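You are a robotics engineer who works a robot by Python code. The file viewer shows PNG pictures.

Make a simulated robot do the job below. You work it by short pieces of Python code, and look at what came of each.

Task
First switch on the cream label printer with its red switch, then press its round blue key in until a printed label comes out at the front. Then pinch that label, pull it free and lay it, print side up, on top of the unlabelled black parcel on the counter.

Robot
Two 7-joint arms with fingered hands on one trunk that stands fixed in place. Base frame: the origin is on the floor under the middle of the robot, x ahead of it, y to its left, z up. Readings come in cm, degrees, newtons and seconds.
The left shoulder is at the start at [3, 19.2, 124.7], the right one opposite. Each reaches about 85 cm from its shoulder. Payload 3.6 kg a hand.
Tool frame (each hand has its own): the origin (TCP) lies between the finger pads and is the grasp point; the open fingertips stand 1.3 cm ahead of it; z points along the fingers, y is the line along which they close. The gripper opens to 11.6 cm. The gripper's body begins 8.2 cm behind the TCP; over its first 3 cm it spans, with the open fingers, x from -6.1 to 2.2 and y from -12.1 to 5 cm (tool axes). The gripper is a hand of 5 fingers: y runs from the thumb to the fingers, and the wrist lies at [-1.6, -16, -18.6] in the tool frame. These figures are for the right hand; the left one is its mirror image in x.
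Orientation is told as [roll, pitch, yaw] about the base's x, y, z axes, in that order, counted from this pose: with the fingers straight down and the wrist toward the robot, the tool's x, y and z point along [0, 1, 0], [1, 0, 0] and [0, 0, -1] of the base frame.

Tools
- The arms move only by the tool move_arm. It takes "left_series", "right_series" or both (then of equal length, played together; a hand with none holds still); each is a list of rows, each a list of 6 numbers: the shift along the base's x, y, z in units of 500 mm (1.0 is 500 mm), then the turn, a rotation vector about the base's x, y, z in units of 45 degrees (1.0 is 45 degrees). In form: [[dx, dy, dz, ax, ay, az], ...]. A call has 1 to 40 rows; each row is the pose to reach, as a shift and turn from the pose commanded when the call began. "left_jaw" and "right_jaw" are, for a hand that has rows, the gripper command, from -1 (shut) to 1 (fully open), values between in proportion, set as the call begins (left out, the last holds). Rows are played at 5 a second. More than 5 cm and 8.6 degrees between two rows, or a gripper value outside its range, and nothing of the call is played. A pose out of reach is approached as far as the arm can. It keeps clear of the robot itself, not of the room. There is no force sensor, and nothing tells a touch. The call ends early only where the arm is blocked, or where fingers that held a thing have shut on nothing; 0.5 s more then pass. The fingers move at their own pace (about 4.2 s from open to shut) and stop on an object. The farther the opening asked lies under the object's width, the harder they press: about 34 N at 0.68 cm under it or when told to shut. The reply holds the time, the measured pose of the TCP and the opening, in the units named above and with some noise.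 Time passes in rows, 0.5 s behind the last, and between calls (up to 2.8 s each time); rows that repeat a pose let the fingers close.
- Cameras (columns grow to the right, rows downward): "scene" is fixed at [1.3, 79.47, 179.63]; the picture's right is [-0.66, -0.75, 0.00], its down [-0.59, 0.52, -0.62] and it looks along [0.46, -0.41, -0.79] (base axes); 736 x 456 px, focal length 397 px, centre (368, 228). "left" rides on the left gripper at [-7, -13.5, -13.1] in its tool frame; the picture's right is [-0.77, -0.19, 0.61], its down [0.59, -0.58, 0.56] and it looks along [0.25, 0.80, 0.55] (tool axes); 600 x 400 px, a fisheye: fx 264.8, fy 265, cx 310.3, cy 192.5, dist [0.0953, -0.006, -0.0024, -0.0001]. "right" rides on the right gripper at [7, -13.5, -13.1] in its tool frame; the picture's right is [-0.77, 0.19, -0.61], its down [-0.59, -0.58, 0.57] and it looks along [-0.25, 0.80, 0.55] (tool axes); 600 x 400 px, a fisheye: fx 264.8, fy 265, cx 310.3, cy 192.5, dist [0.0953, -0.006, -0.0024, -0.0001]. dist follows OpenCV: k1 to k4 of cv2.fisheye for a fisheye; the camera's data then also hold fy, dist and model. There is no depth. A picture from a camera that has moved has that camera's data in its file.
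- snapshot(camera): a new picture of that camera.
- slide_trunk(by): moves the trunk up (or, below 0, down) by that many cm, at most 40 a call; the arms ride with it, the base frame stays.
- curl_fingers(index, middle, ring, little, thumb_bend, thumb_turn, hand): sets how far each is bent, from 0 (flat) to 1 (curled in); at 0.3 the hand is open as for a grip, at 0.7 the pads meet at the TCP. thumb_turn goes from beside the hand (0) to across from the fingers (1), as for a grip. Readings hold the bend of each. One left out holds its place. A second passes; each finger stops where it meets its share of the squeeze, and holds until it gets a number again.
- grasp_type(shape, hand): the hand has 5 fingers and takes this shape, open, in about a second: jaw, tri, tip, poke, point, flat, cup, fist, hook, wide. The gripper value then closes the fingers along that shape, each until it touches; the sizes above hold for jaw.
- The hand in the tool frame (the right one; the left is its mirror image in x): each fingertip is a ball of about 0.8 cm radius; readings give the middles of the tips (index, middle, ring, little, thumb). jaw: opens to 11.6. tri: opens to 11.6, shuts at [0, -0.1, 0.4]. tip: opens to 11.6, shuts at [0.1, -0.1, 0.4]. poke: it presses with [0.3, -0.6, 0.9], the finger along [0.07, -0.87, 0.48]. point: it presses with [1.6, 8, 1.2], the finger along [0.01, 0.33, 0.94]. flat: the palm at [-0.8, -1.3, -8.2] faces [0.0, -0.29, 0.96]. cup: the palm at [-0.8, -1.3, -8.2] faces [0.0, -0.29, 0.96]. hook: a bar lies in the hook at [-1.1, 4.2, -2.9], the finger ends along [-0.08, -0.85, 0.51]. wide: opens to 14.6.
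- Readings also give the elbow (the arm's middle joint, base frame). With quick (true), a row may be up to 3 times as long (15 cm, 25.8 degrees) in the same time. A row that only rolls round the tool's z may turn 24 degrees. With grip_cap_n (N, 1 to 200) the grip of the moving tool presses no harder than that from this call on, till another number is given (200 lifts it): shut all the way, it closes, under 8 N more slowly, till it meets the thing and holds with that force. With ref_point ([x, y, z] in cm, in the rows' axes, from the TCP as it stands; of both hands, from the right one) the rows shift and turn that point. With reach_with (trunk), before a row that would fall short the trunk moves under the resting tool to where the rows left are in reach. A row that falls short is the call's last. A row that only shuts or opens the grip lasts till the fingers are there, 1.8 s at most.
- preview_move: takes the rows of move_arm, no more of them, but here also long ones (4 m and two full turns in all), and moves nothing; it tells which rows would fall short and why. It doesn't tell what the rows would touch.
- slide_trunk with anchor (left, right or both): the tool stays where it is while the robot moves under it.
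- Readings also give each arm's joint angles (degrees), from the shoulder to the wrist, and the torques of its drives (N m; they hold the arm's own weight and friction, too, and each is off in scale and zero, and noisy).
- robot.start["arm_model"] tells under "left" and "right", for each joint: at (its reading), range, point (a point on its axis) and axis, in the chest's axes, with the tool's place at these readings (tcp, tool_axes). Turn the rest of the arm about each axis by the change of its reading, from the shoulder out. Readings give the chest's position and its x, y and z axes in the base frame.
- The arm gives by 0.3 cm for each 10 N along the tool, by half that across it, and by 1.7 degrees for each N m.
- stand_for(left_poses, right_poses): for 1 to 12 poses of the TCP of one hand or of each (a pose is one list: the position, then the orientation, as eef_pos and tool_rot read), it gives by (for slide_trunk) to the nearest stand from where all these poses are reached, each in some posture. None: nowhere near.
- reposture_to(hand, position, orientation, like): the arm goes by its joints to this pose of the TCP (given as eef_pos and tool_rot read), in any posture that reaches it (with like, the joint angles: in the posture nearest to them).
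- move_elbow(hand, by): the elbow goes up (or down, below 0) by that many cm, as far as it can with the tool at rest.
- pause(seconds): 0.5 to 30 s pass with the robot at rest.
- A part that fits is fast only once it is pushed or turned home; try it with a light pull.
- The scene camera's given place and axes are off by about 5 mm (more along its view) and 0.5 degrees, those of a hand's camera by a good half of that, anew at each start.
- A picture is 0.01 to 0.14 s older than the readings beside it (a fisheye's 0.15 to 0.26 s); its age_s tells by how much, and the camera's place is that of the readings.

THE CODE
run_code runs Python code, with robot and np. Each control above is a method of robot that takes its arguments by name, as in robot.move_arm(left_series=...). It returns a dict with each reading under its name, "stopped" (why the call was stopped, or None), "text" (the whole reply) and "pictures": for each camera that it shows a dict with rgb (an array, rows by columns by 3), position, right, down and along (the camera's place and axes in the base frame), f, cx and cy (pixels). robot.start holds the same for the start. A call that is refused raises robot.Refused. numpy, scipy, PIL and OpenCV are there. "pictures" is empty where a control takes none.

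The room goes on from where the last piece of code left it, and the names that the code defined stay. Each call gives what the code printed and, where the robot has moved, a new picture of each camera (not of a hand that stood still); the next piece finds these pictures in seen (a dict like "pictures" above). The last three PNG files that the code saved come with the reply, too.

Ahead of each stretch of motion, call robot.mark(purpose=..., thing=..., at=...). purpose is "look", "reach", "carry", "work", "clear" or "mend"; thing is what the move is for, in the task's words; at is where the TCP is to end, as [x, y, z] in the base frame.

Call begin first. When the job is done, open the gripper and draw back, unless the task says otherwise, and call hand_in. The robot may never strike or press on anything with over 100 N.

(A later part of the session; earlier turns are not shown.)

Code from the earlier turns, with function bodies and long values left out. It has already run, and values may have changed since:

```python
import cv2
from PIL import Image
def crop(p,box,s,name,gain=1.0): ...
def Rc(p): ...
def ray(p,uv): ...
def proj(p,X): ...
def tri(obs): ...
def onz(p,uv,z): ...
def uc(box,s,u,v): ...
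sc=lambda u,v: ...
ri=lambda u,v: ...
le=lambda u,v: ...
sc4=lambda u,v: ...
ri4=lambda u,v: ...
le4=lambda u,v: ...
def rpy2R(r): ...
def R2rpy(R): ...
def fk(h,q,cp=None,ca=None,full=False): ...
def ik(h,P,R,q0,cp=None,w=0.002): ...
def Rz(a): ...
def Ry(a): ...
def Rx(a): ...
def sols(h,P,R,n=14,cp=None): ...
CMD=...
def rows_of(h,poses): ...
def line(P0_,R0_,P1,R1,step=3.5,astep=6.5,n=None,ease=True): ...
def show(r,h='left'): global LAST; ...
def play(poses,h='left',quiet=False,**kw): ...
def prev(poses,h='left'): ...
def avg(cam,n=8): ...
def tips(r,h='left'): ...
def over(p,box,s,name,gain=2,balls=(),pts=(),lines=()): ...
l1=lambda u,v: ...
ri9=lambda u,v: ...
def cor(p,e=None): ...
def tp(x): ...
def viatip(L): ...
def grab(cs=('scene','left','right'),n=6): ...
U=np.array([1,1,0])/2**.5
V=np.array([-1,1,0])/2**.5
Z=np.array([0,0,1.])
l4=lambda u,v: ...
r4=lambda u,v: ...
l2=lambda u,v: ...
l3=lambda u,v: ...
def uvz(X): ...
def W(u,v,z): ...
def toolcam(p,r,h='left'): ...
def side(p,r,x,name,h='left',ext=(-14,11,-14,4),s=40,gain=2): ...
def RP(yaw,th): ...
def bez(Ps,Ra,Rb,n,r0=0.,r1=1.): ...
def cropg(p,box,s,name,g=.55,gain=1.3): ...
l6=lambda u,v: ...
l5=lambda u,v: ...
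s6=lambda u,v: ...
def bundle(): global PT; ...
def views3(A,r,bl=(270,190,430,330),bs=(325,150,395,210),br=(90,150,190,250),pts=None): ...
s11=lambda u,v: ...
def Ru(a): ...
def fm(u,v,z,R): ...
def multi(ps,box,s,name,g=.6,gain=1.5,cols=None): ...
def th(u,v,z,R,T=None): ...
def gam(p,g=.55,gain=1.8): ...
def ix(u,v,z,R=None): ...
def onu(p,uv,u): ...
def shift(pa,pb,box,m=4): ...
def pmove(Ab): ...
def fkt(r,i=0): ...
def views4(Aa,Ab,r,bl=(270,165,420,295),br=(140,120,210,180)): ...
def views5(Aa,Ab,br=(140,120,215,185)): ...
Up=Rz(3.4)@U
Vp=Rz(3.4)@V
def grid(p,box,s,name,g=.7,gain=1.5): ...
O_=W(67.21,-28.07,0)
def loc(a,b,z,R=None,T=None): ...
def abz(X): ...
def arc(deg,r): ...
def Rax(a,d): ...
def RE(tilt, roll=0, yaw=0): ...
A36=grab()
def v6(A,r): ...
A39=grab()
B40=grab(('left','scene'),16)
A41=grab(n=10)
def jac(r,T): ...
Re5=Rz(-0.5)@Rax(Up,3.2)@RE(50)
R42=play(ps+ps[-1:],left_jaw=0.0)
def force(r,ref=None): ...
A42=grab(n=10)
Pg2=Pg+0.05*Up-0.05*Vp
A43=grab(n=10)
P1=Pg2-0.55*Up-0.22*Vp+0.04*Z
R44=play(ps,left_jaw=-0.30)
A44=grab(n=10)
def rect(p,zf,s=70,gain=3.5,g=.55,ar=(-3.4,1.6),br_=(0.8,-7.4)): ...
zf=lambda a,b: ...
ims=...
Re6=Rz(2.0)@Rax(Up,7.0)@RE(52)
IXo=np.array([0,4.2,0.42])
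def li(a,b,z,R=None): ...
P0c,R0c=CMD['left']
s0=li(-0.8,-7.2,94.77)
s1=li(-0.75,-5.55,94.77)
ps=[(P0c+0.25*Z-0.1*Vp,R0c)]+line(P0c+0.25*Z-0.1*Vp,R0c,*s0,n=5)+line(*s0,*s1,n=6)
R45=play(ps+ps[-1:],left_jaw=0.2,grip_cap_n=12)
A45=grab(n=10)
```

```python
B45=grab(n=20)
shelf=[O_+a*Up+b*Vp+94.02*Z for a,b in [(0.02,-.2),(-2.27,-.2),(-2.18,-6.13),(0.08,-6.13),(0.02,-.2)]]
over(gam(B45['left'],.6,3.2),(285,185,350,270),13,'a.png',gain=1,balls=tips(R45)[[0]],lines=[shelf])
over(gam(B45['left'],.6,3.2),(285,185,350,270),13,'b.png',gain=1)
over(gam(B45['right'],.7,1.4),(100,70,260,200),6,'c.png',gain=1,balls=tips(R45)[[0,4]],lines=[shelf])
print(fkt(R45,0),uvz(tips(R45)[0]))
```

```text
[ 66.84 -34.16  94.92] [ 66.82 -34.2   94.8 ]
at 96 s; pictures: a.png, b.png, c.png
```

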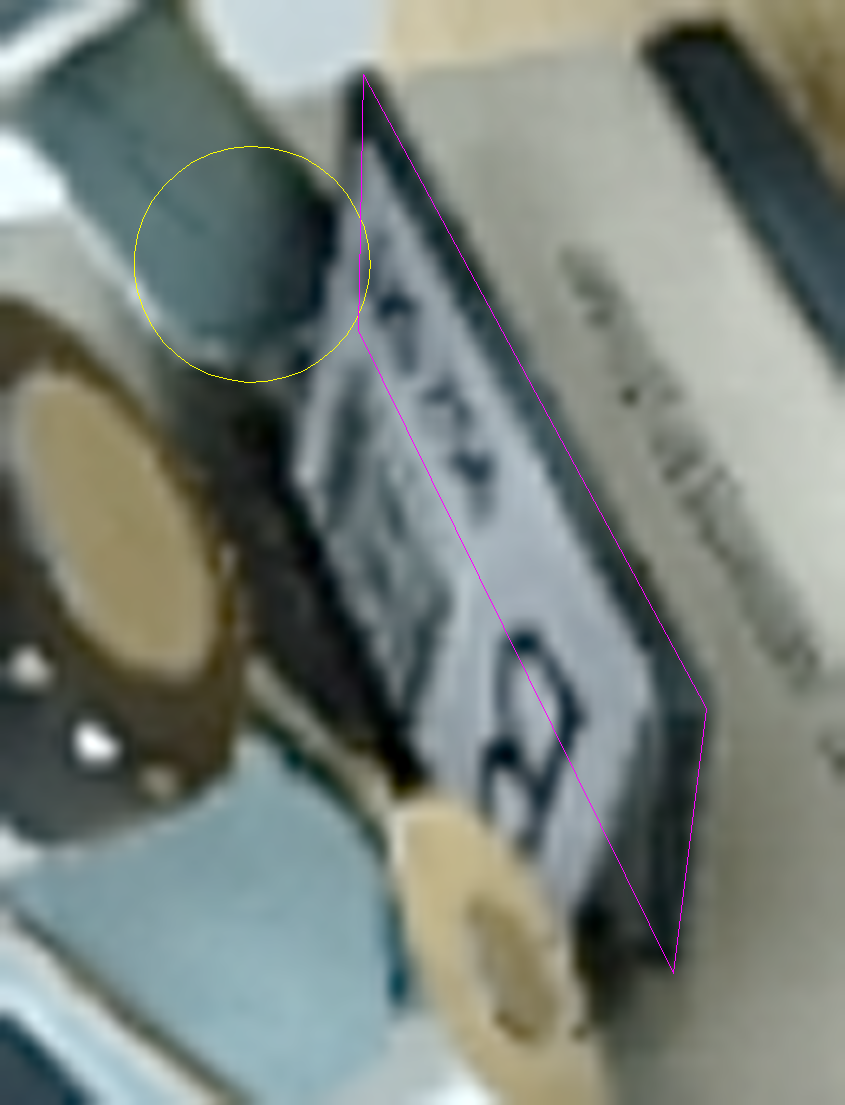

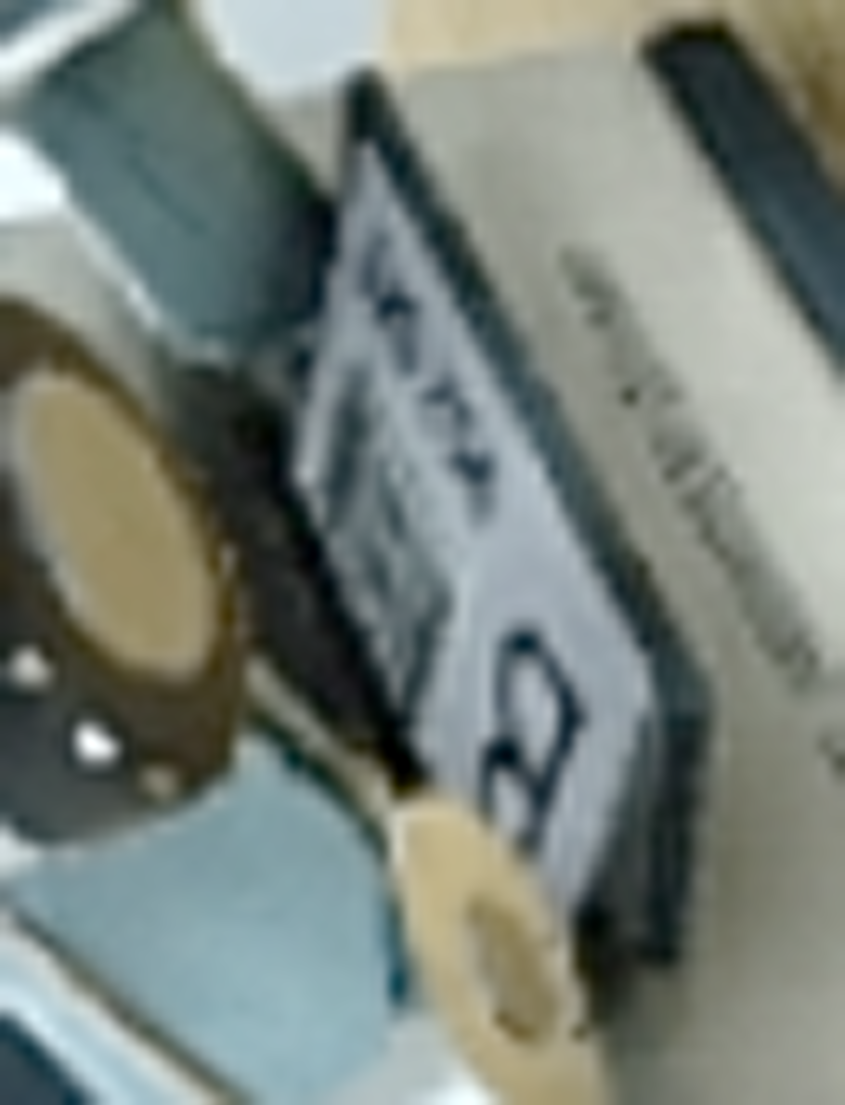

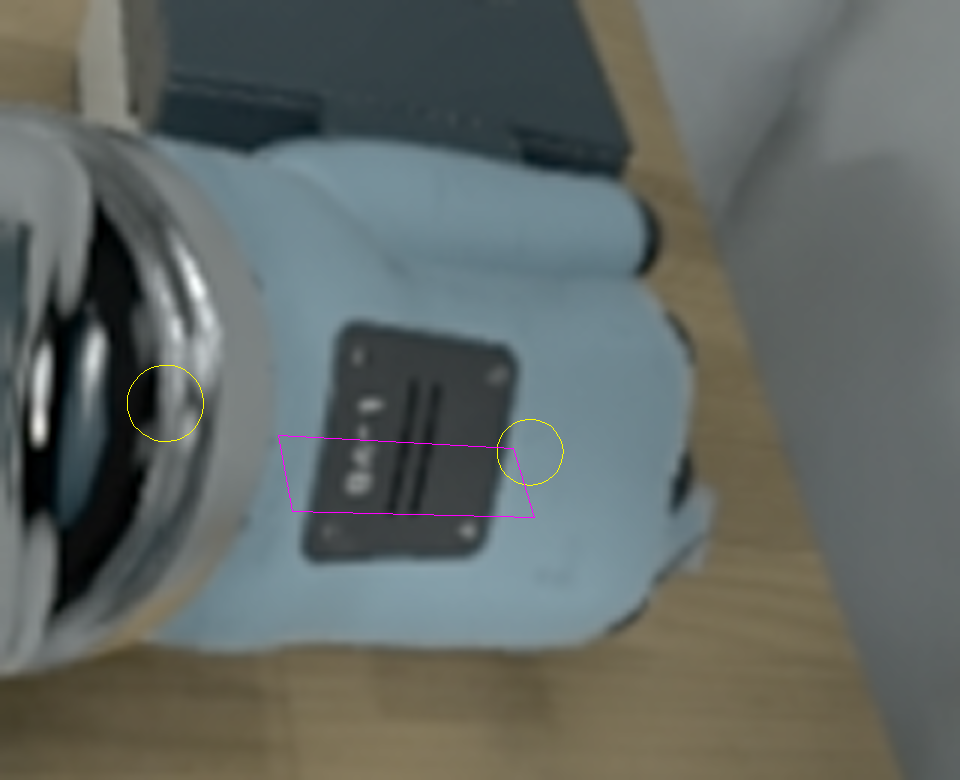

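```python
s2=li(-0.72,-5.55,94.83);s3=li(-0.72,-4.75,94.83)
robot.mark(purpose='mend',thing='printed label',at=[float(x) for x in s3[0]])
ps=[s2]+line(*s2,*s3,n=4)
R46=play(ps+ps[-1:])
print([abz(t) for t in tips(R46)[[0,4]]],force(R46,R42),force(R46))
A46=grab(n=12);pmove(A46)
over(gam(A46['left'],.6,3.0),(280,175,345,260),13,'a.png',gain=1,balls=tips(R46)[[0]],lines=[shelf])
multi([A41['scene'],A45['scene'],A46['scene']],(340,160,368,195),18,'b.png',g=.6,gain=2.2)
Image.fromarray(np.hstack([rect(B45['left'],zf,br_=(2,-7.4),gain=2.5),rect(A46['left'],zf,br_=(2,-7.4),gain=2.5)])).save('c.png')
```

```text
stopped None t 97.6
  eef_pos [67.06, 26.18, 95.64]
  tool_rot [51.6, 6.7, -39.9]
  gripper_width 6.97
  bend [0.46, 0.92, 0.95, 0.96, 0.45, 0.99]
  fingertips [[-0.02, 4.22, 0.47], [0.89, -2.1, -4.1], [2.45, -2.61, -5.14], [3.52, -2.82, -5.99], [0.04, -4.46, 0.55]]
  joint angles [59.2, 71.5, -48.0, 108.9, 33.8, -54.2, -2.2]
  joint torques [7.84, 7.13, 7.07, -0.23, -1.34, -0.7, -0.1]
  elbow [26.29, 44.49, 109.55]
  cmd [67.05 26.37 95.6 ] [ 52.    7.  -39.6] chest [4.37, 0.07, 112.72]
[array([-0.85, -4.9 , 94.84]), array([-1.  ,  3.72, 95.85])] [-3.12 -4.67  0.92] [-1.94 -3.75  1.78]
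[ 70.64 -30.02  96.5 ] [-0.07 -0.06  0.  ] 0.94
[ 79.98 -30.49  99.3 ] [-0.04  0.05  0.  ] 0.96
[ 85.24 -26.55  91.  ] [-0.08 -0.    0.  ] 0.99
[ 69.75 -24.98  91.  ] [-0.33 -0.07  0.  ] 0.88
at 98 s; pictures: scene, left, a.png, b.png, c.png
```

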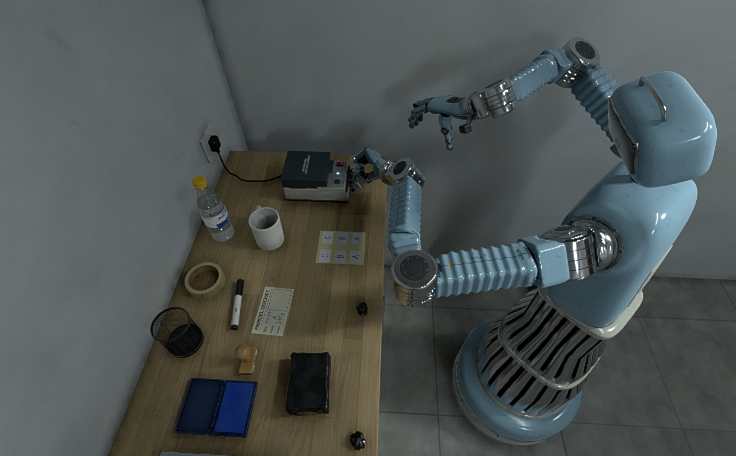

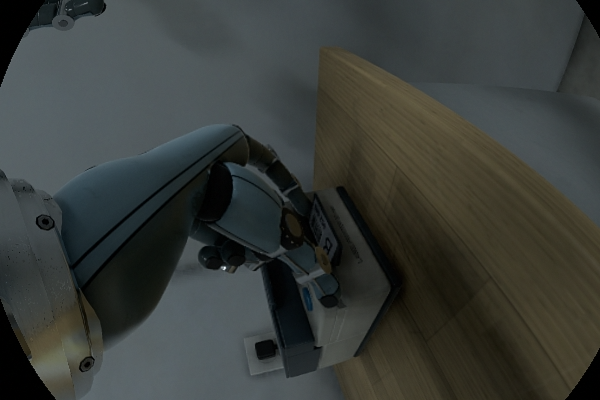

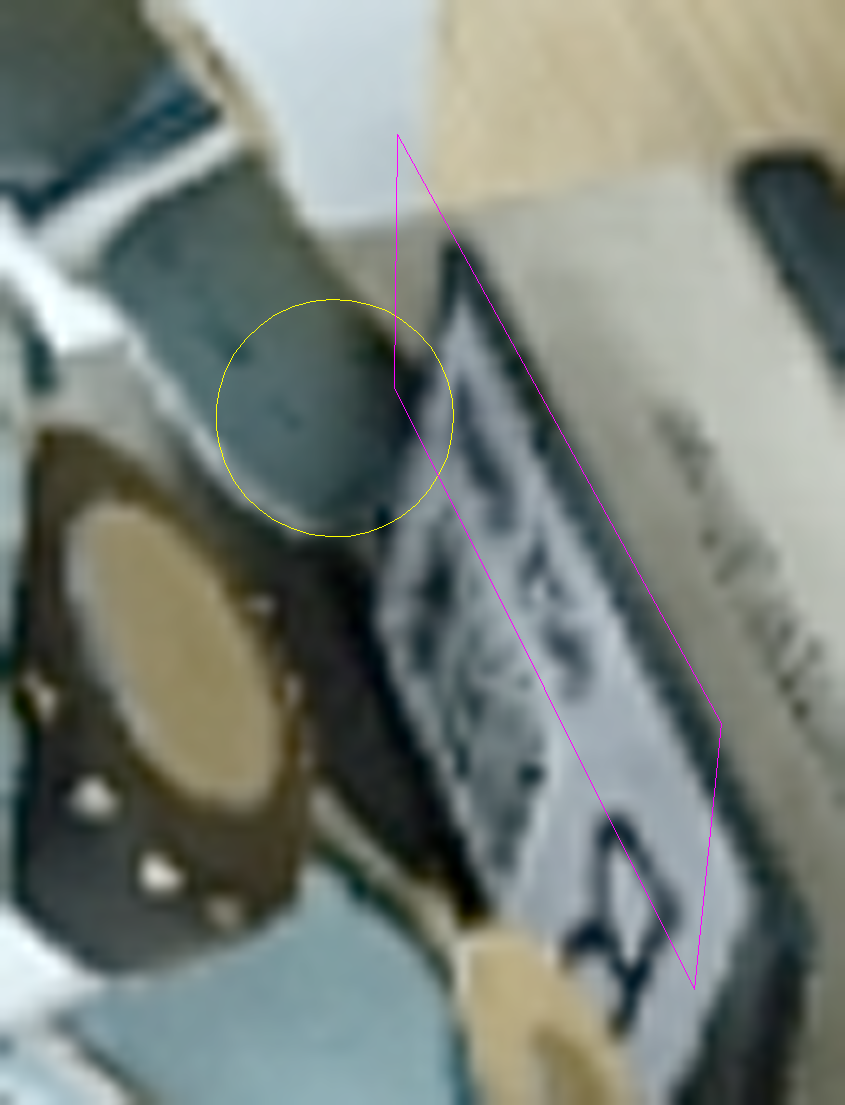

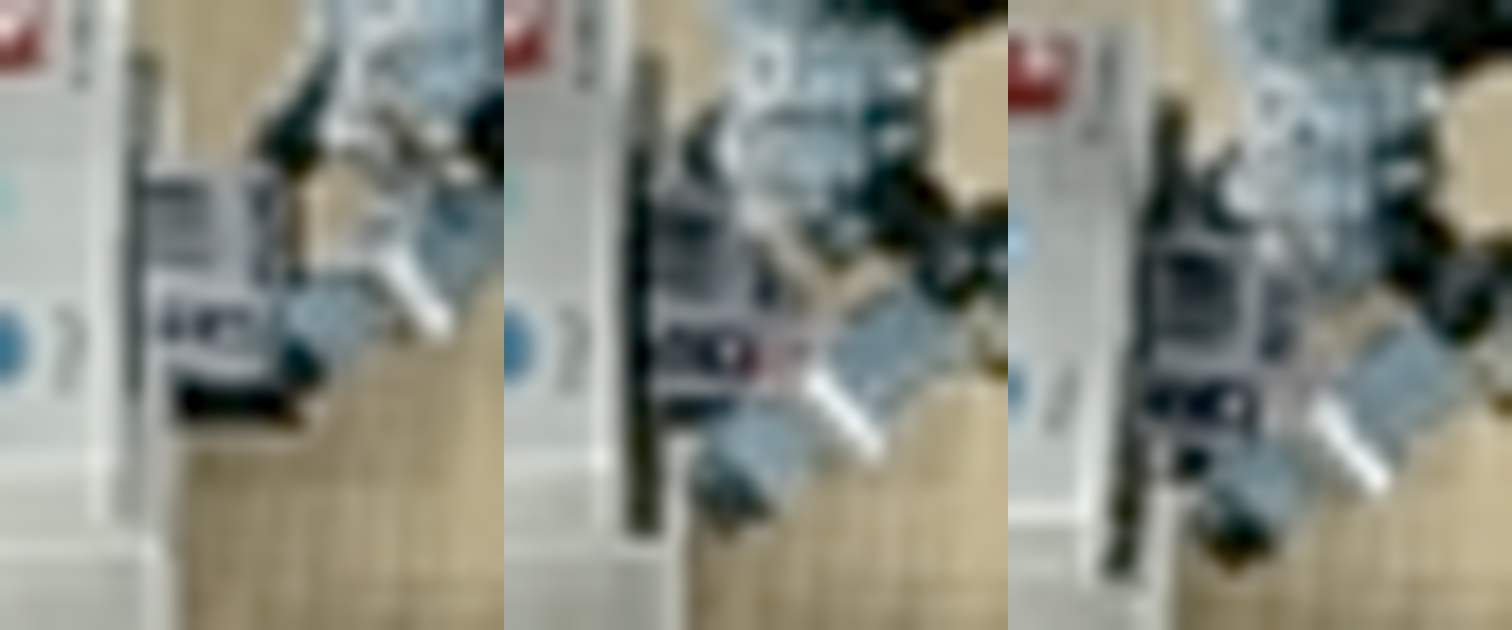

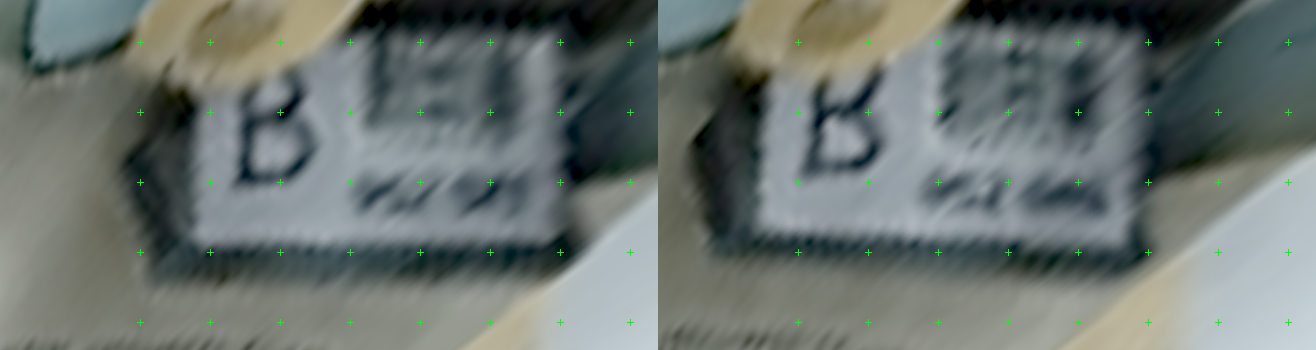

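```python
Oold,Upold,Vpold=O_.copy(),Up.copy(),Vp.copy()
O_=W(67.27,-27.03,0);Up=U.copy();Vp=V.copy()
shelf=[O_+a*Up+b*Vp+94.09*Z for a,b in [(0,0),(-2.27,0),(-2.27,-5.92),(0,-5.92),(0,0)]]
SH=[shelf[1],shelf[2],O_+.65*Up-6*Vp+94.72*Z,O_+.65*Up-.08*Vp+94.72*Z]
P0c,R0c=CMD['left'];print(abz(P0c+R0c@IXo))
s4=li(-0.74,-5.8,94.89)
robot.mark(purpose='mend',thing='printed label',at=[float(x) for x in s4[0]])
R47=play([s4,s4])
print([abz(t) for t in tips(R47)[[0,4]]],force(R47,R42),force(R47))
A47=grab(n=12);pmove(A47)
over(gam(A47['left'],.6,3.0),(285,185,350,270),13,'a.png',gain=1,balls=tips(R47)[[0]],lines=[shelf])
multi([A45['scene'],A46['scene'],A47['scene']],(340,160,368,195),18,'b.png',g=.6,gain=2.2)
Image.fromarray(np.hstack([rect(A46['left'],zf,br_=(2,-7.4),gain=2.5),rect(A47['left'],zf,br_=(2,-7.4),gain=2.5)])).save('c.png')
```

```text
[-0.5  -5.82 94.83]
stopped None t 98.1
  eef_pos [66.98, 26.15, 95.73]
  tool_rot [51.7, 6.8, -39.7]
  gripper_width 7.11
  bend [0.46, 0.92, 0.95, 0.96, 0.45, 0.99]
  fingertips [[0.01, 4.25, 0.54], [0.89, -2.1, -4.1], [2.45, -2.61, -5.14], [3.52, -2.82, -5.99], [0.04, -4.46, 0.55]]
  joint angles [59.1, 71.5, -47.9, 109.2, 33.6, -54.6, -1.9]
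  joint torques [8.08, 6.03, 7.0, 1.0, -1.14, -0.39, -0.02]
  elbow [26.29, 44.49, 109.55]
  cmd [66.86 26.21 95.66] [ 52.    7.  -39.6] chest [4.39, 0.1, 112.72]
[array([-0.6 , -5.96, 94.9 ]), array([-1.38,  2.65, 95.95])] [-0.29 -4.27  0.64] [ 0.84 -3.29  1.51]
[ 70.64 -30.02  96.5 ] [-0.07 -0.06  0.  ] 0.94
[ 79.98 -30.49  99.3 ] [-0.04  0.05  0.  ] 0.96
[ 85.24 -26.55  91.  ] [-0.08 -0.    0.  ] 0.99
[ 69.75 -24.98  91.  ] [-0.3  -0.06  0.  ] 0.89
at 98 s; pictures: scene, a.png, b.png, c.png
```

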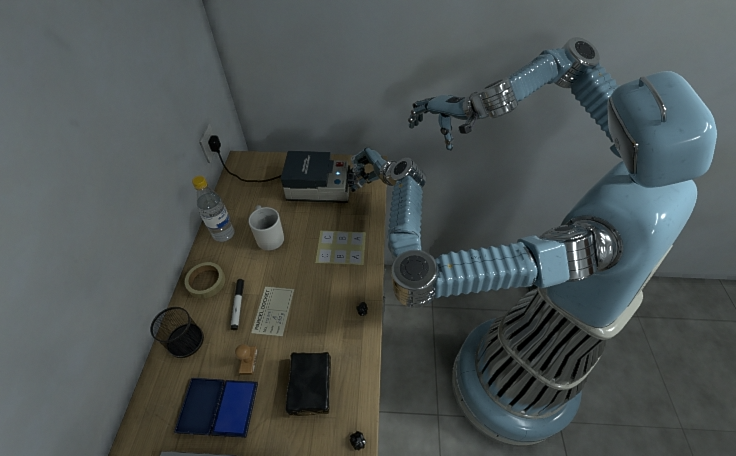

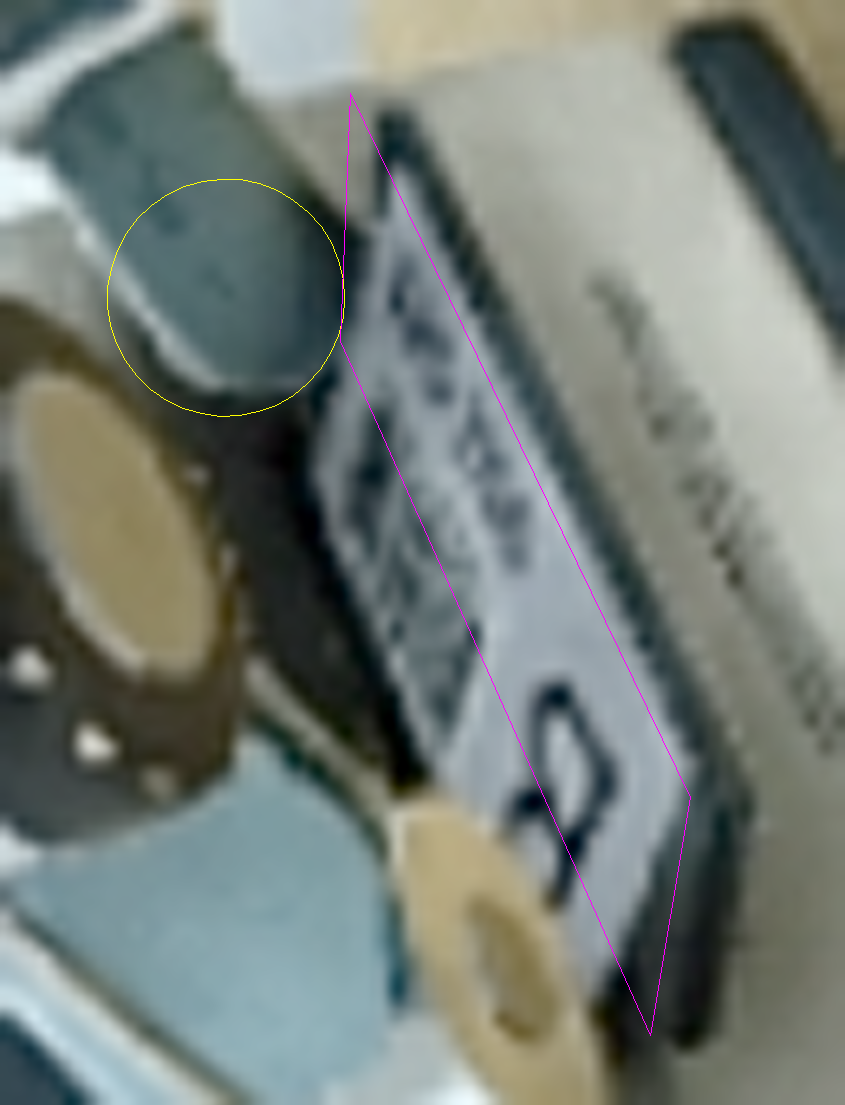

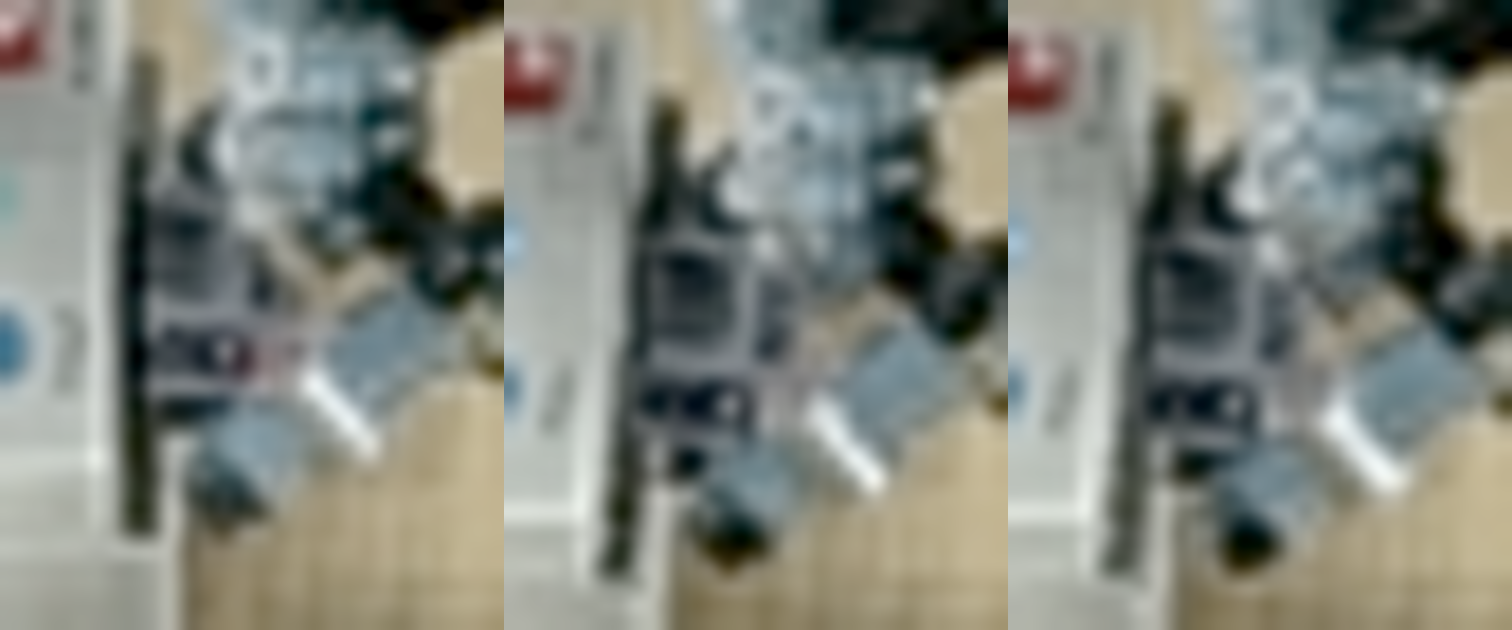

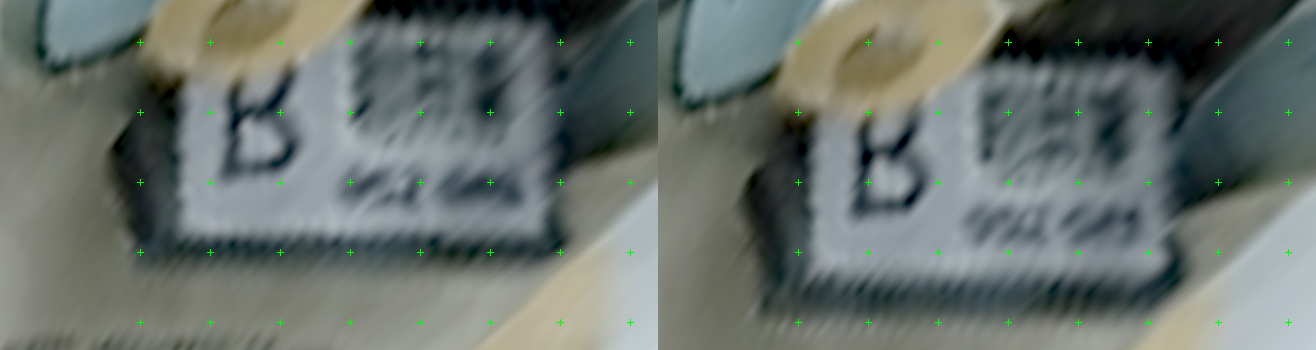

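```python
s5=li(-1.35,-5.68,94.82)
robot.mark(purpose='mend',thing='printed label',at=[float(x) for x in s5[0]])
ps=line(*s4,*s5,n=4,ease=False)
R48=play(ps+ps[-1:])
print([abz(t) for t in tips(R48)[[0,4]]],force(R48,R42),force(R48))
A48=grab(n=12);pmove(A48)
multi([A47['left'],A48['left']],(285,185,355,280),10,'a.png',g=.6,gain=3)
multi([A47['scene'],A48['scene']],(340,160,368,195),18,'b.png',g=.6,gain=2.2)
Image.fromarray(np.hstack([rect(A47['left'],zf,br_=(2,-7.4),gain=2.5),rect(A48['left'],zf,br_=(2,-7.4),gain=2.5)])).save('c.png')
```

```text
stopped None t 99.3
  eef_pos [66.5, 25.82, 95.56]
  tool_rot [51.8, 6.7, -39.5]
  gripper_width 7.04
  bend [0.46, 0.92, 0.95, 0.96, 0.45, 0.99]
  fingertips [[0.02, 4.17, 0.5], [0.89, -2.1, -4.1], [2.45, -2.61, -5.14], [3.52, -2.82, -5.99], [0.04, -4.46, 0.55]]
  joint angles [58.7, 71.5, -47.7, 110.6, 32.7, -55.7, -0.8]
  joint torques [7.47, 6.22, 6.77, 1.99, -0.76, -0.35, -0.03]
  elbow [25.7, 44.5, 109.25]
  cmd [66.34 25.87 95.59] [ 52.    7.  -39.6] chest [4.4, 0.1, 112.72]
[array([-1.19, -5.78, 94.78]), array([-1.96,  2.75, 95.77])] [ 2.67 -6.13  0.42] [ 3.82 -5.17  1.28]
[ 70.64 -30.02  96.5 ] [-0.12  0.05  0.  ] 0.97
[ 79.98 -30.49  99.3 ] [-0.09  0.1   0.  ] 0.95
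[ 85.24 -26.55  91.  ] [-0.07 -0.06  0.  ] 0.99
[ 69.75 -24.98  91.  ] [-0.08  0.1   0.  ] 0.92
at 99 s; pictures: scene, left, a.png, b.png, c.png
```

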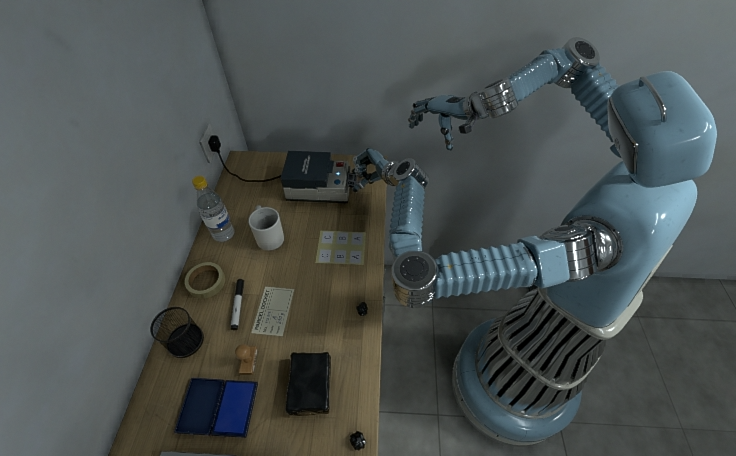

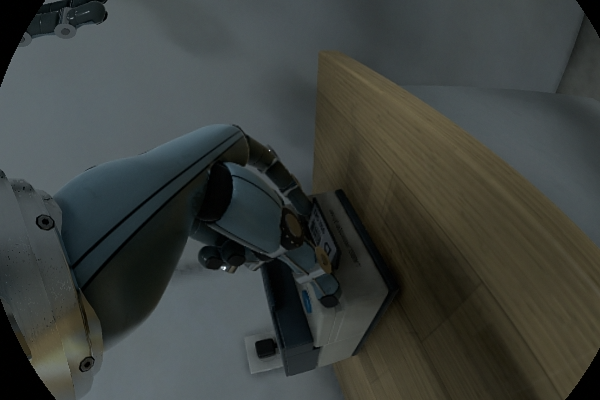

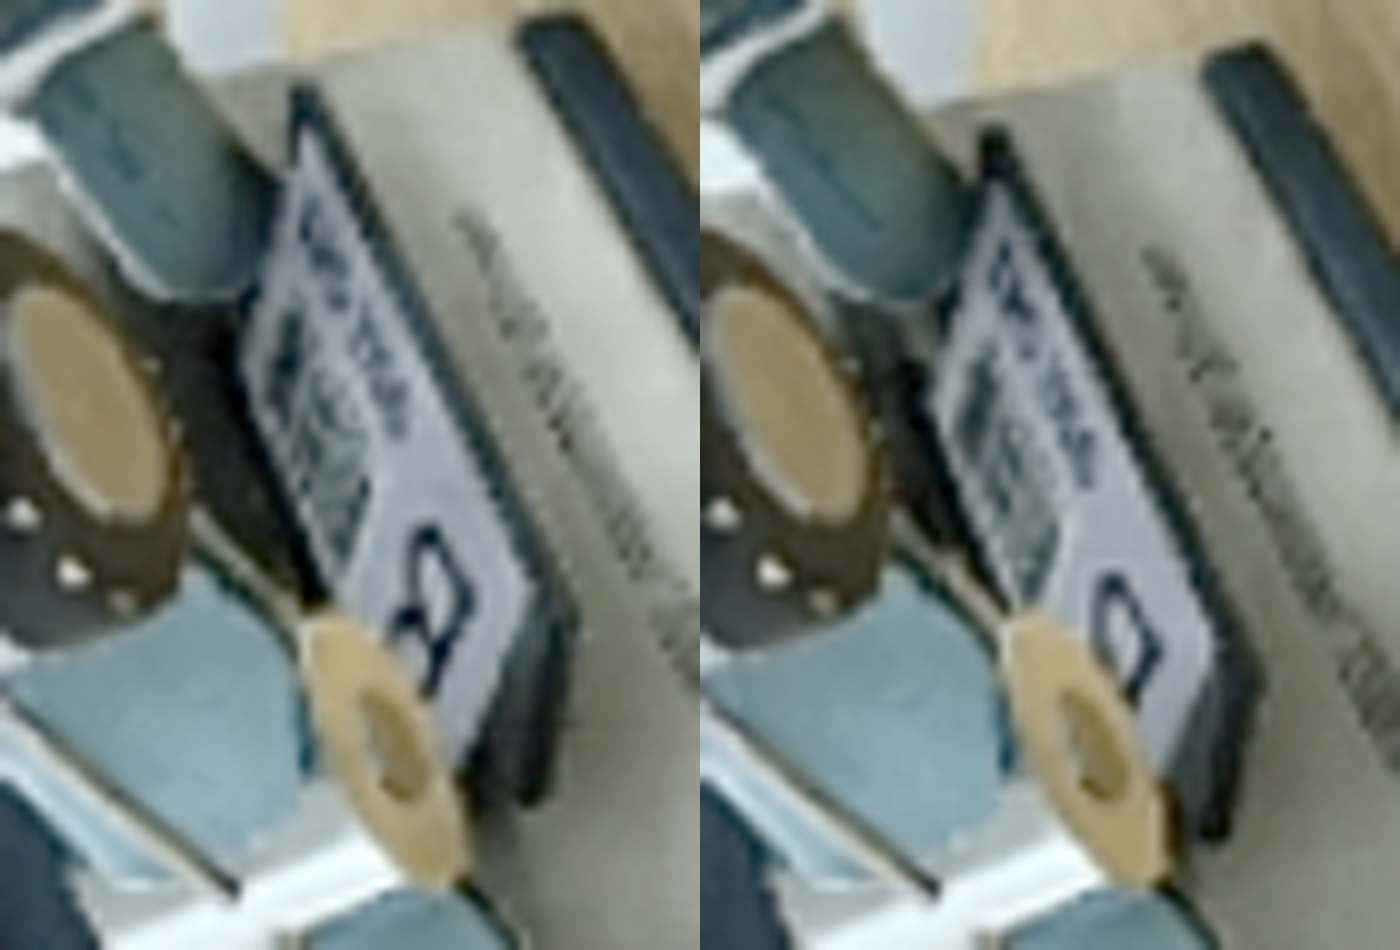

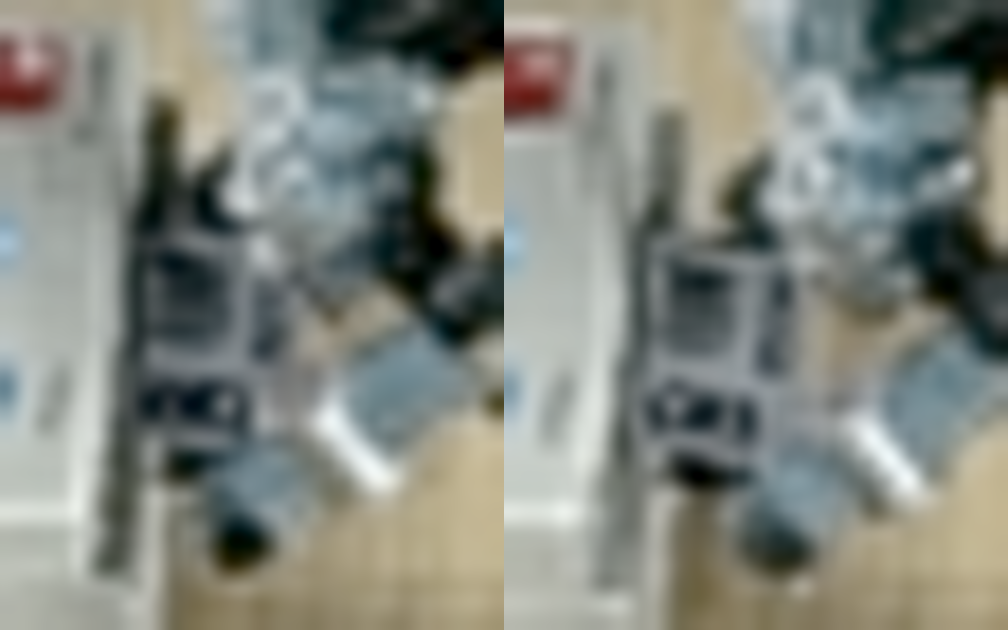

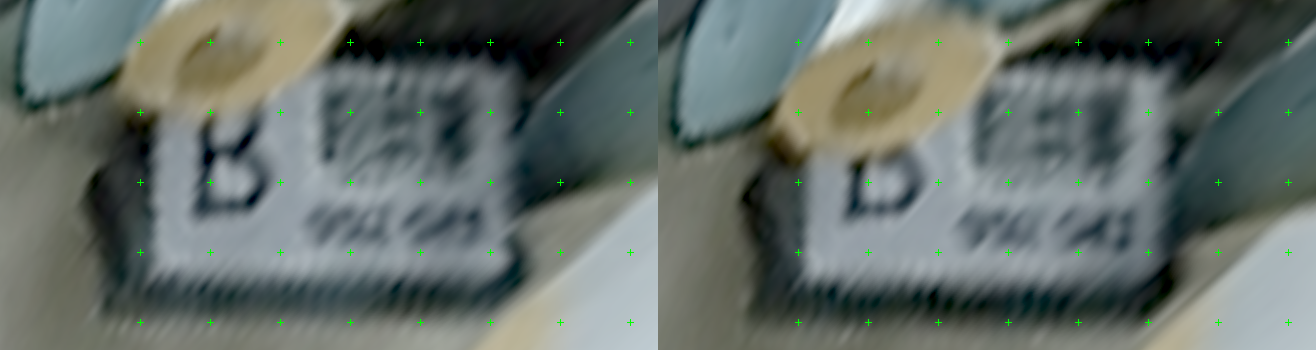

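```python
def cropat(p,X,h,s,gain=2,g=.6):
    c=proj(cor(p),X).round().astype(int);H,W_=p['rgb'].shape[:2];c=np.clip(c,[h,h],[W_-h,H-h])
    return cv2.resize((255*np.clip(gain*p['rgb'][c[1]-h:c[1]+h,c[0]-h:c[0]+h]/255.,0,1)**g).astype(np.uint8),None,fx=s,fy=s,interpolation=cv2.INTER_CUBIC)
ims=[]
for k in [12,13,18,24,28,29,31,35,36,37,38,48]:
    A=globals()[f'A{k}'];r=globals().get(f'R{k}')
    if isinstance(r,dict) and 'left' in A:
        A['left']['cam']='left'
        im=cropat(A['left'],tips(r)[0],20,10,gain=3);cv2.putText(im,str(k),(4,20),0,.7,(255,0,0),2);ims.append(im)
while len(ims)%4: ims.append(ims[0]*0)
Image.fromarray(np.vstack([np.hstack(ims[i:i+4]) for i in range(0,len(ims),4)])).save('a.png')
multi([A41['left']],(0,0,100,70),10,'b.png',g=.6,gain=2)
multi([B45['right']],(230,110,430,360),4,'c.png',g=.6,gain=1.6)
```

```text
at 99 s; pictures: a.png, b.png, c.png
```

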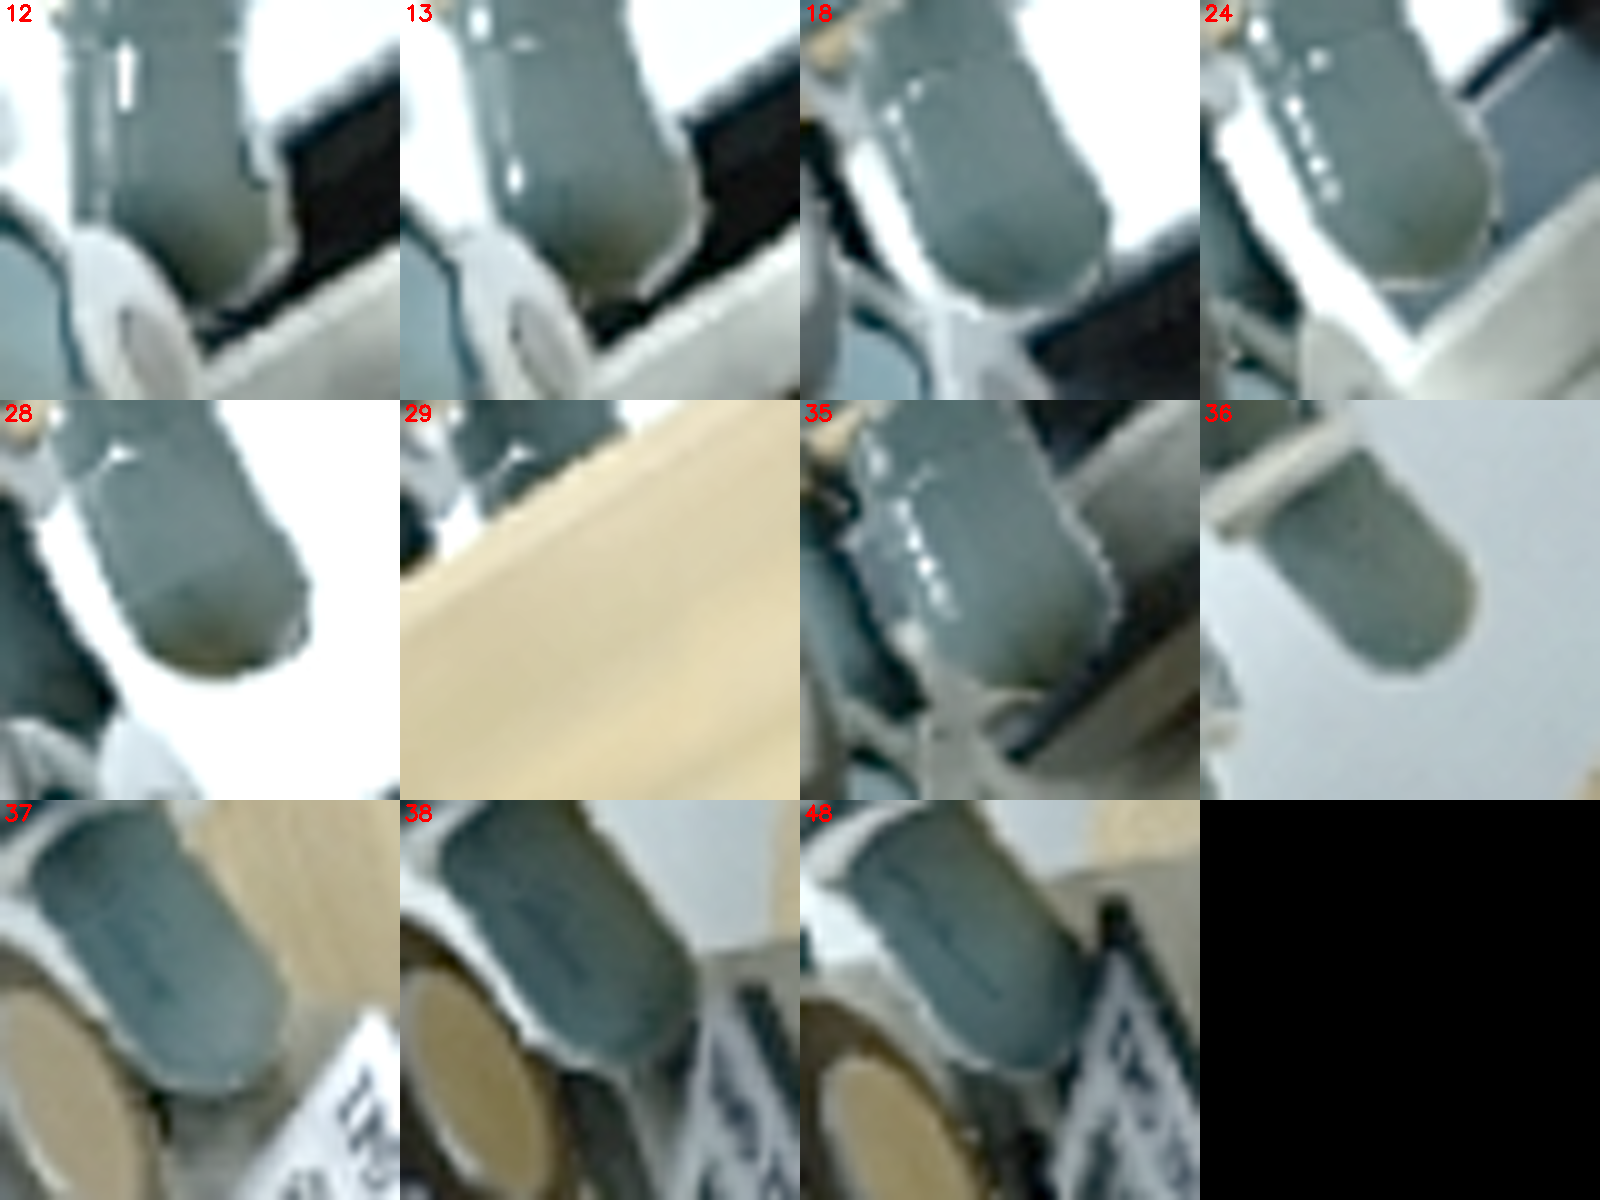

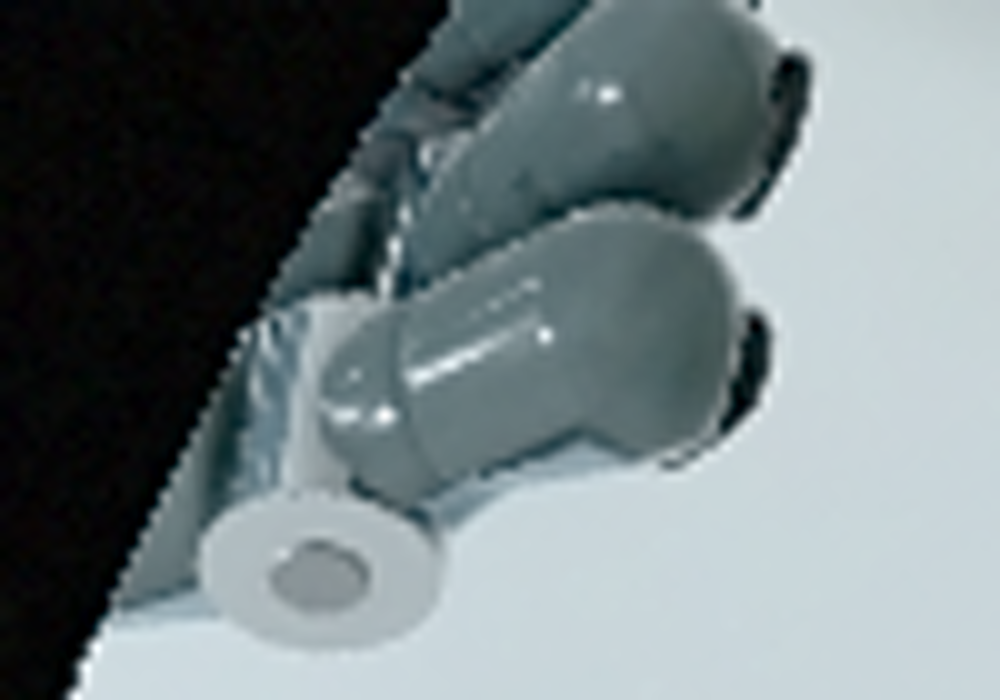

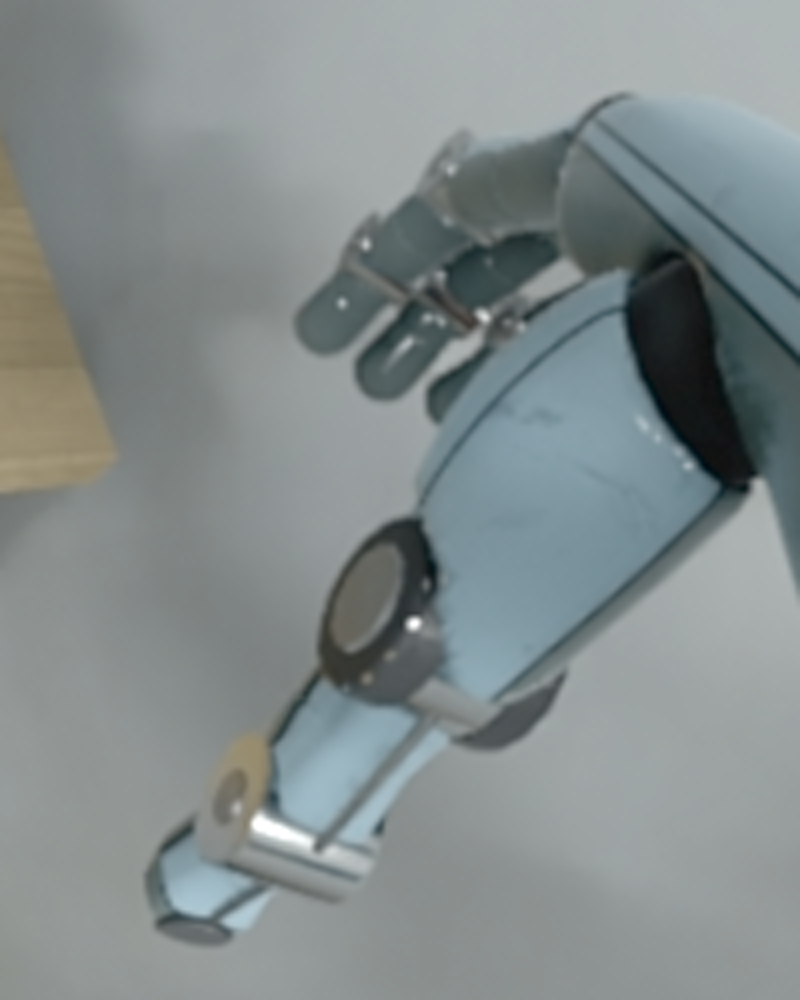

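```python
s6=li(-0.95,-5.72,94.98)
robot.mark(purpose='mend',thing='printed label',at=[float(x) for x in s6[0]])
ps=line(*s5,*s6,n=3,ease=False)
R49=play(ps+ps[-1:])
print([abz(t) for t in tips(R49)[[0,4]]],force(R49,R42),force(R49))
A49=grab(n=12);pmove(A49)
def v7(Aa,Ab):
    multi([Aa['left'],Ab['left']],(280,175,355,280),9,'a.png',g=.6,gain=3)
    multi([Aa['scene'],Ab['scene']],(340,160,368,195),18,'b.png',g=.6,gain=2.2)
    Image.fromarray(np.hstack([rect(Aa['left'],zf,br_=(2.5,-7),gain=2.5),rect(Ab['left'],zf,br_=(2.5,-7),gain=2.5)])).save('c.png')
v7(A48,A49)
```

```text
stopped None t 100.1
  eef_pos [66.61, 25.8, 95.75]
  tool_rot [51.5, 6.7, -39.8]
  gripper_width 6.97
  bend [0.46, 0.92, 0.95, 0.96, 0.45, 0.99]
  fingertips [[-0.04, 4.23, 0.56], [0.89, -2.1, -4.1], [2.45, -2.61, -5.14], [3.52, -2.82, -5.99], [0.04, -4.46, 0.55]]
  joint angles [59.1, 71.6, -47.8, 109.9, 33.7, -55.1, -1.6]
  joint torques [8.65, 6.99, 7.32, -0.23, -1.56, -0.26, -0.11]
  elbow [25.72, 44.43, 109.04]
  cmd [66.65 26.12 95.75] [ 52.    7.  -39.6] chest [4.35, 0.08, 112.72]
[array([-1.14, -5.93, 94.88]), array([-1.88,  2.66, 95.96])] [-4.04 -2.7   0.51] [-2.9  -1.72  1.37]
[ 70.64 -30.02  96.5 ] [-0.12  0.05  0.  ] 0.96
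[ 79.98 -30.49  99.3 ] [-0.09  0.1   0.  ] 0.95
[ 85.24 -26.55  91.  ] [-0.07 -0.06  0.  ] 0.99
[ 69.75 -24.98  91.  ] [-0.16  0.09  0.  ] 0.91
at 100 s; pictures: scene, a.png, b.png, c.png
```

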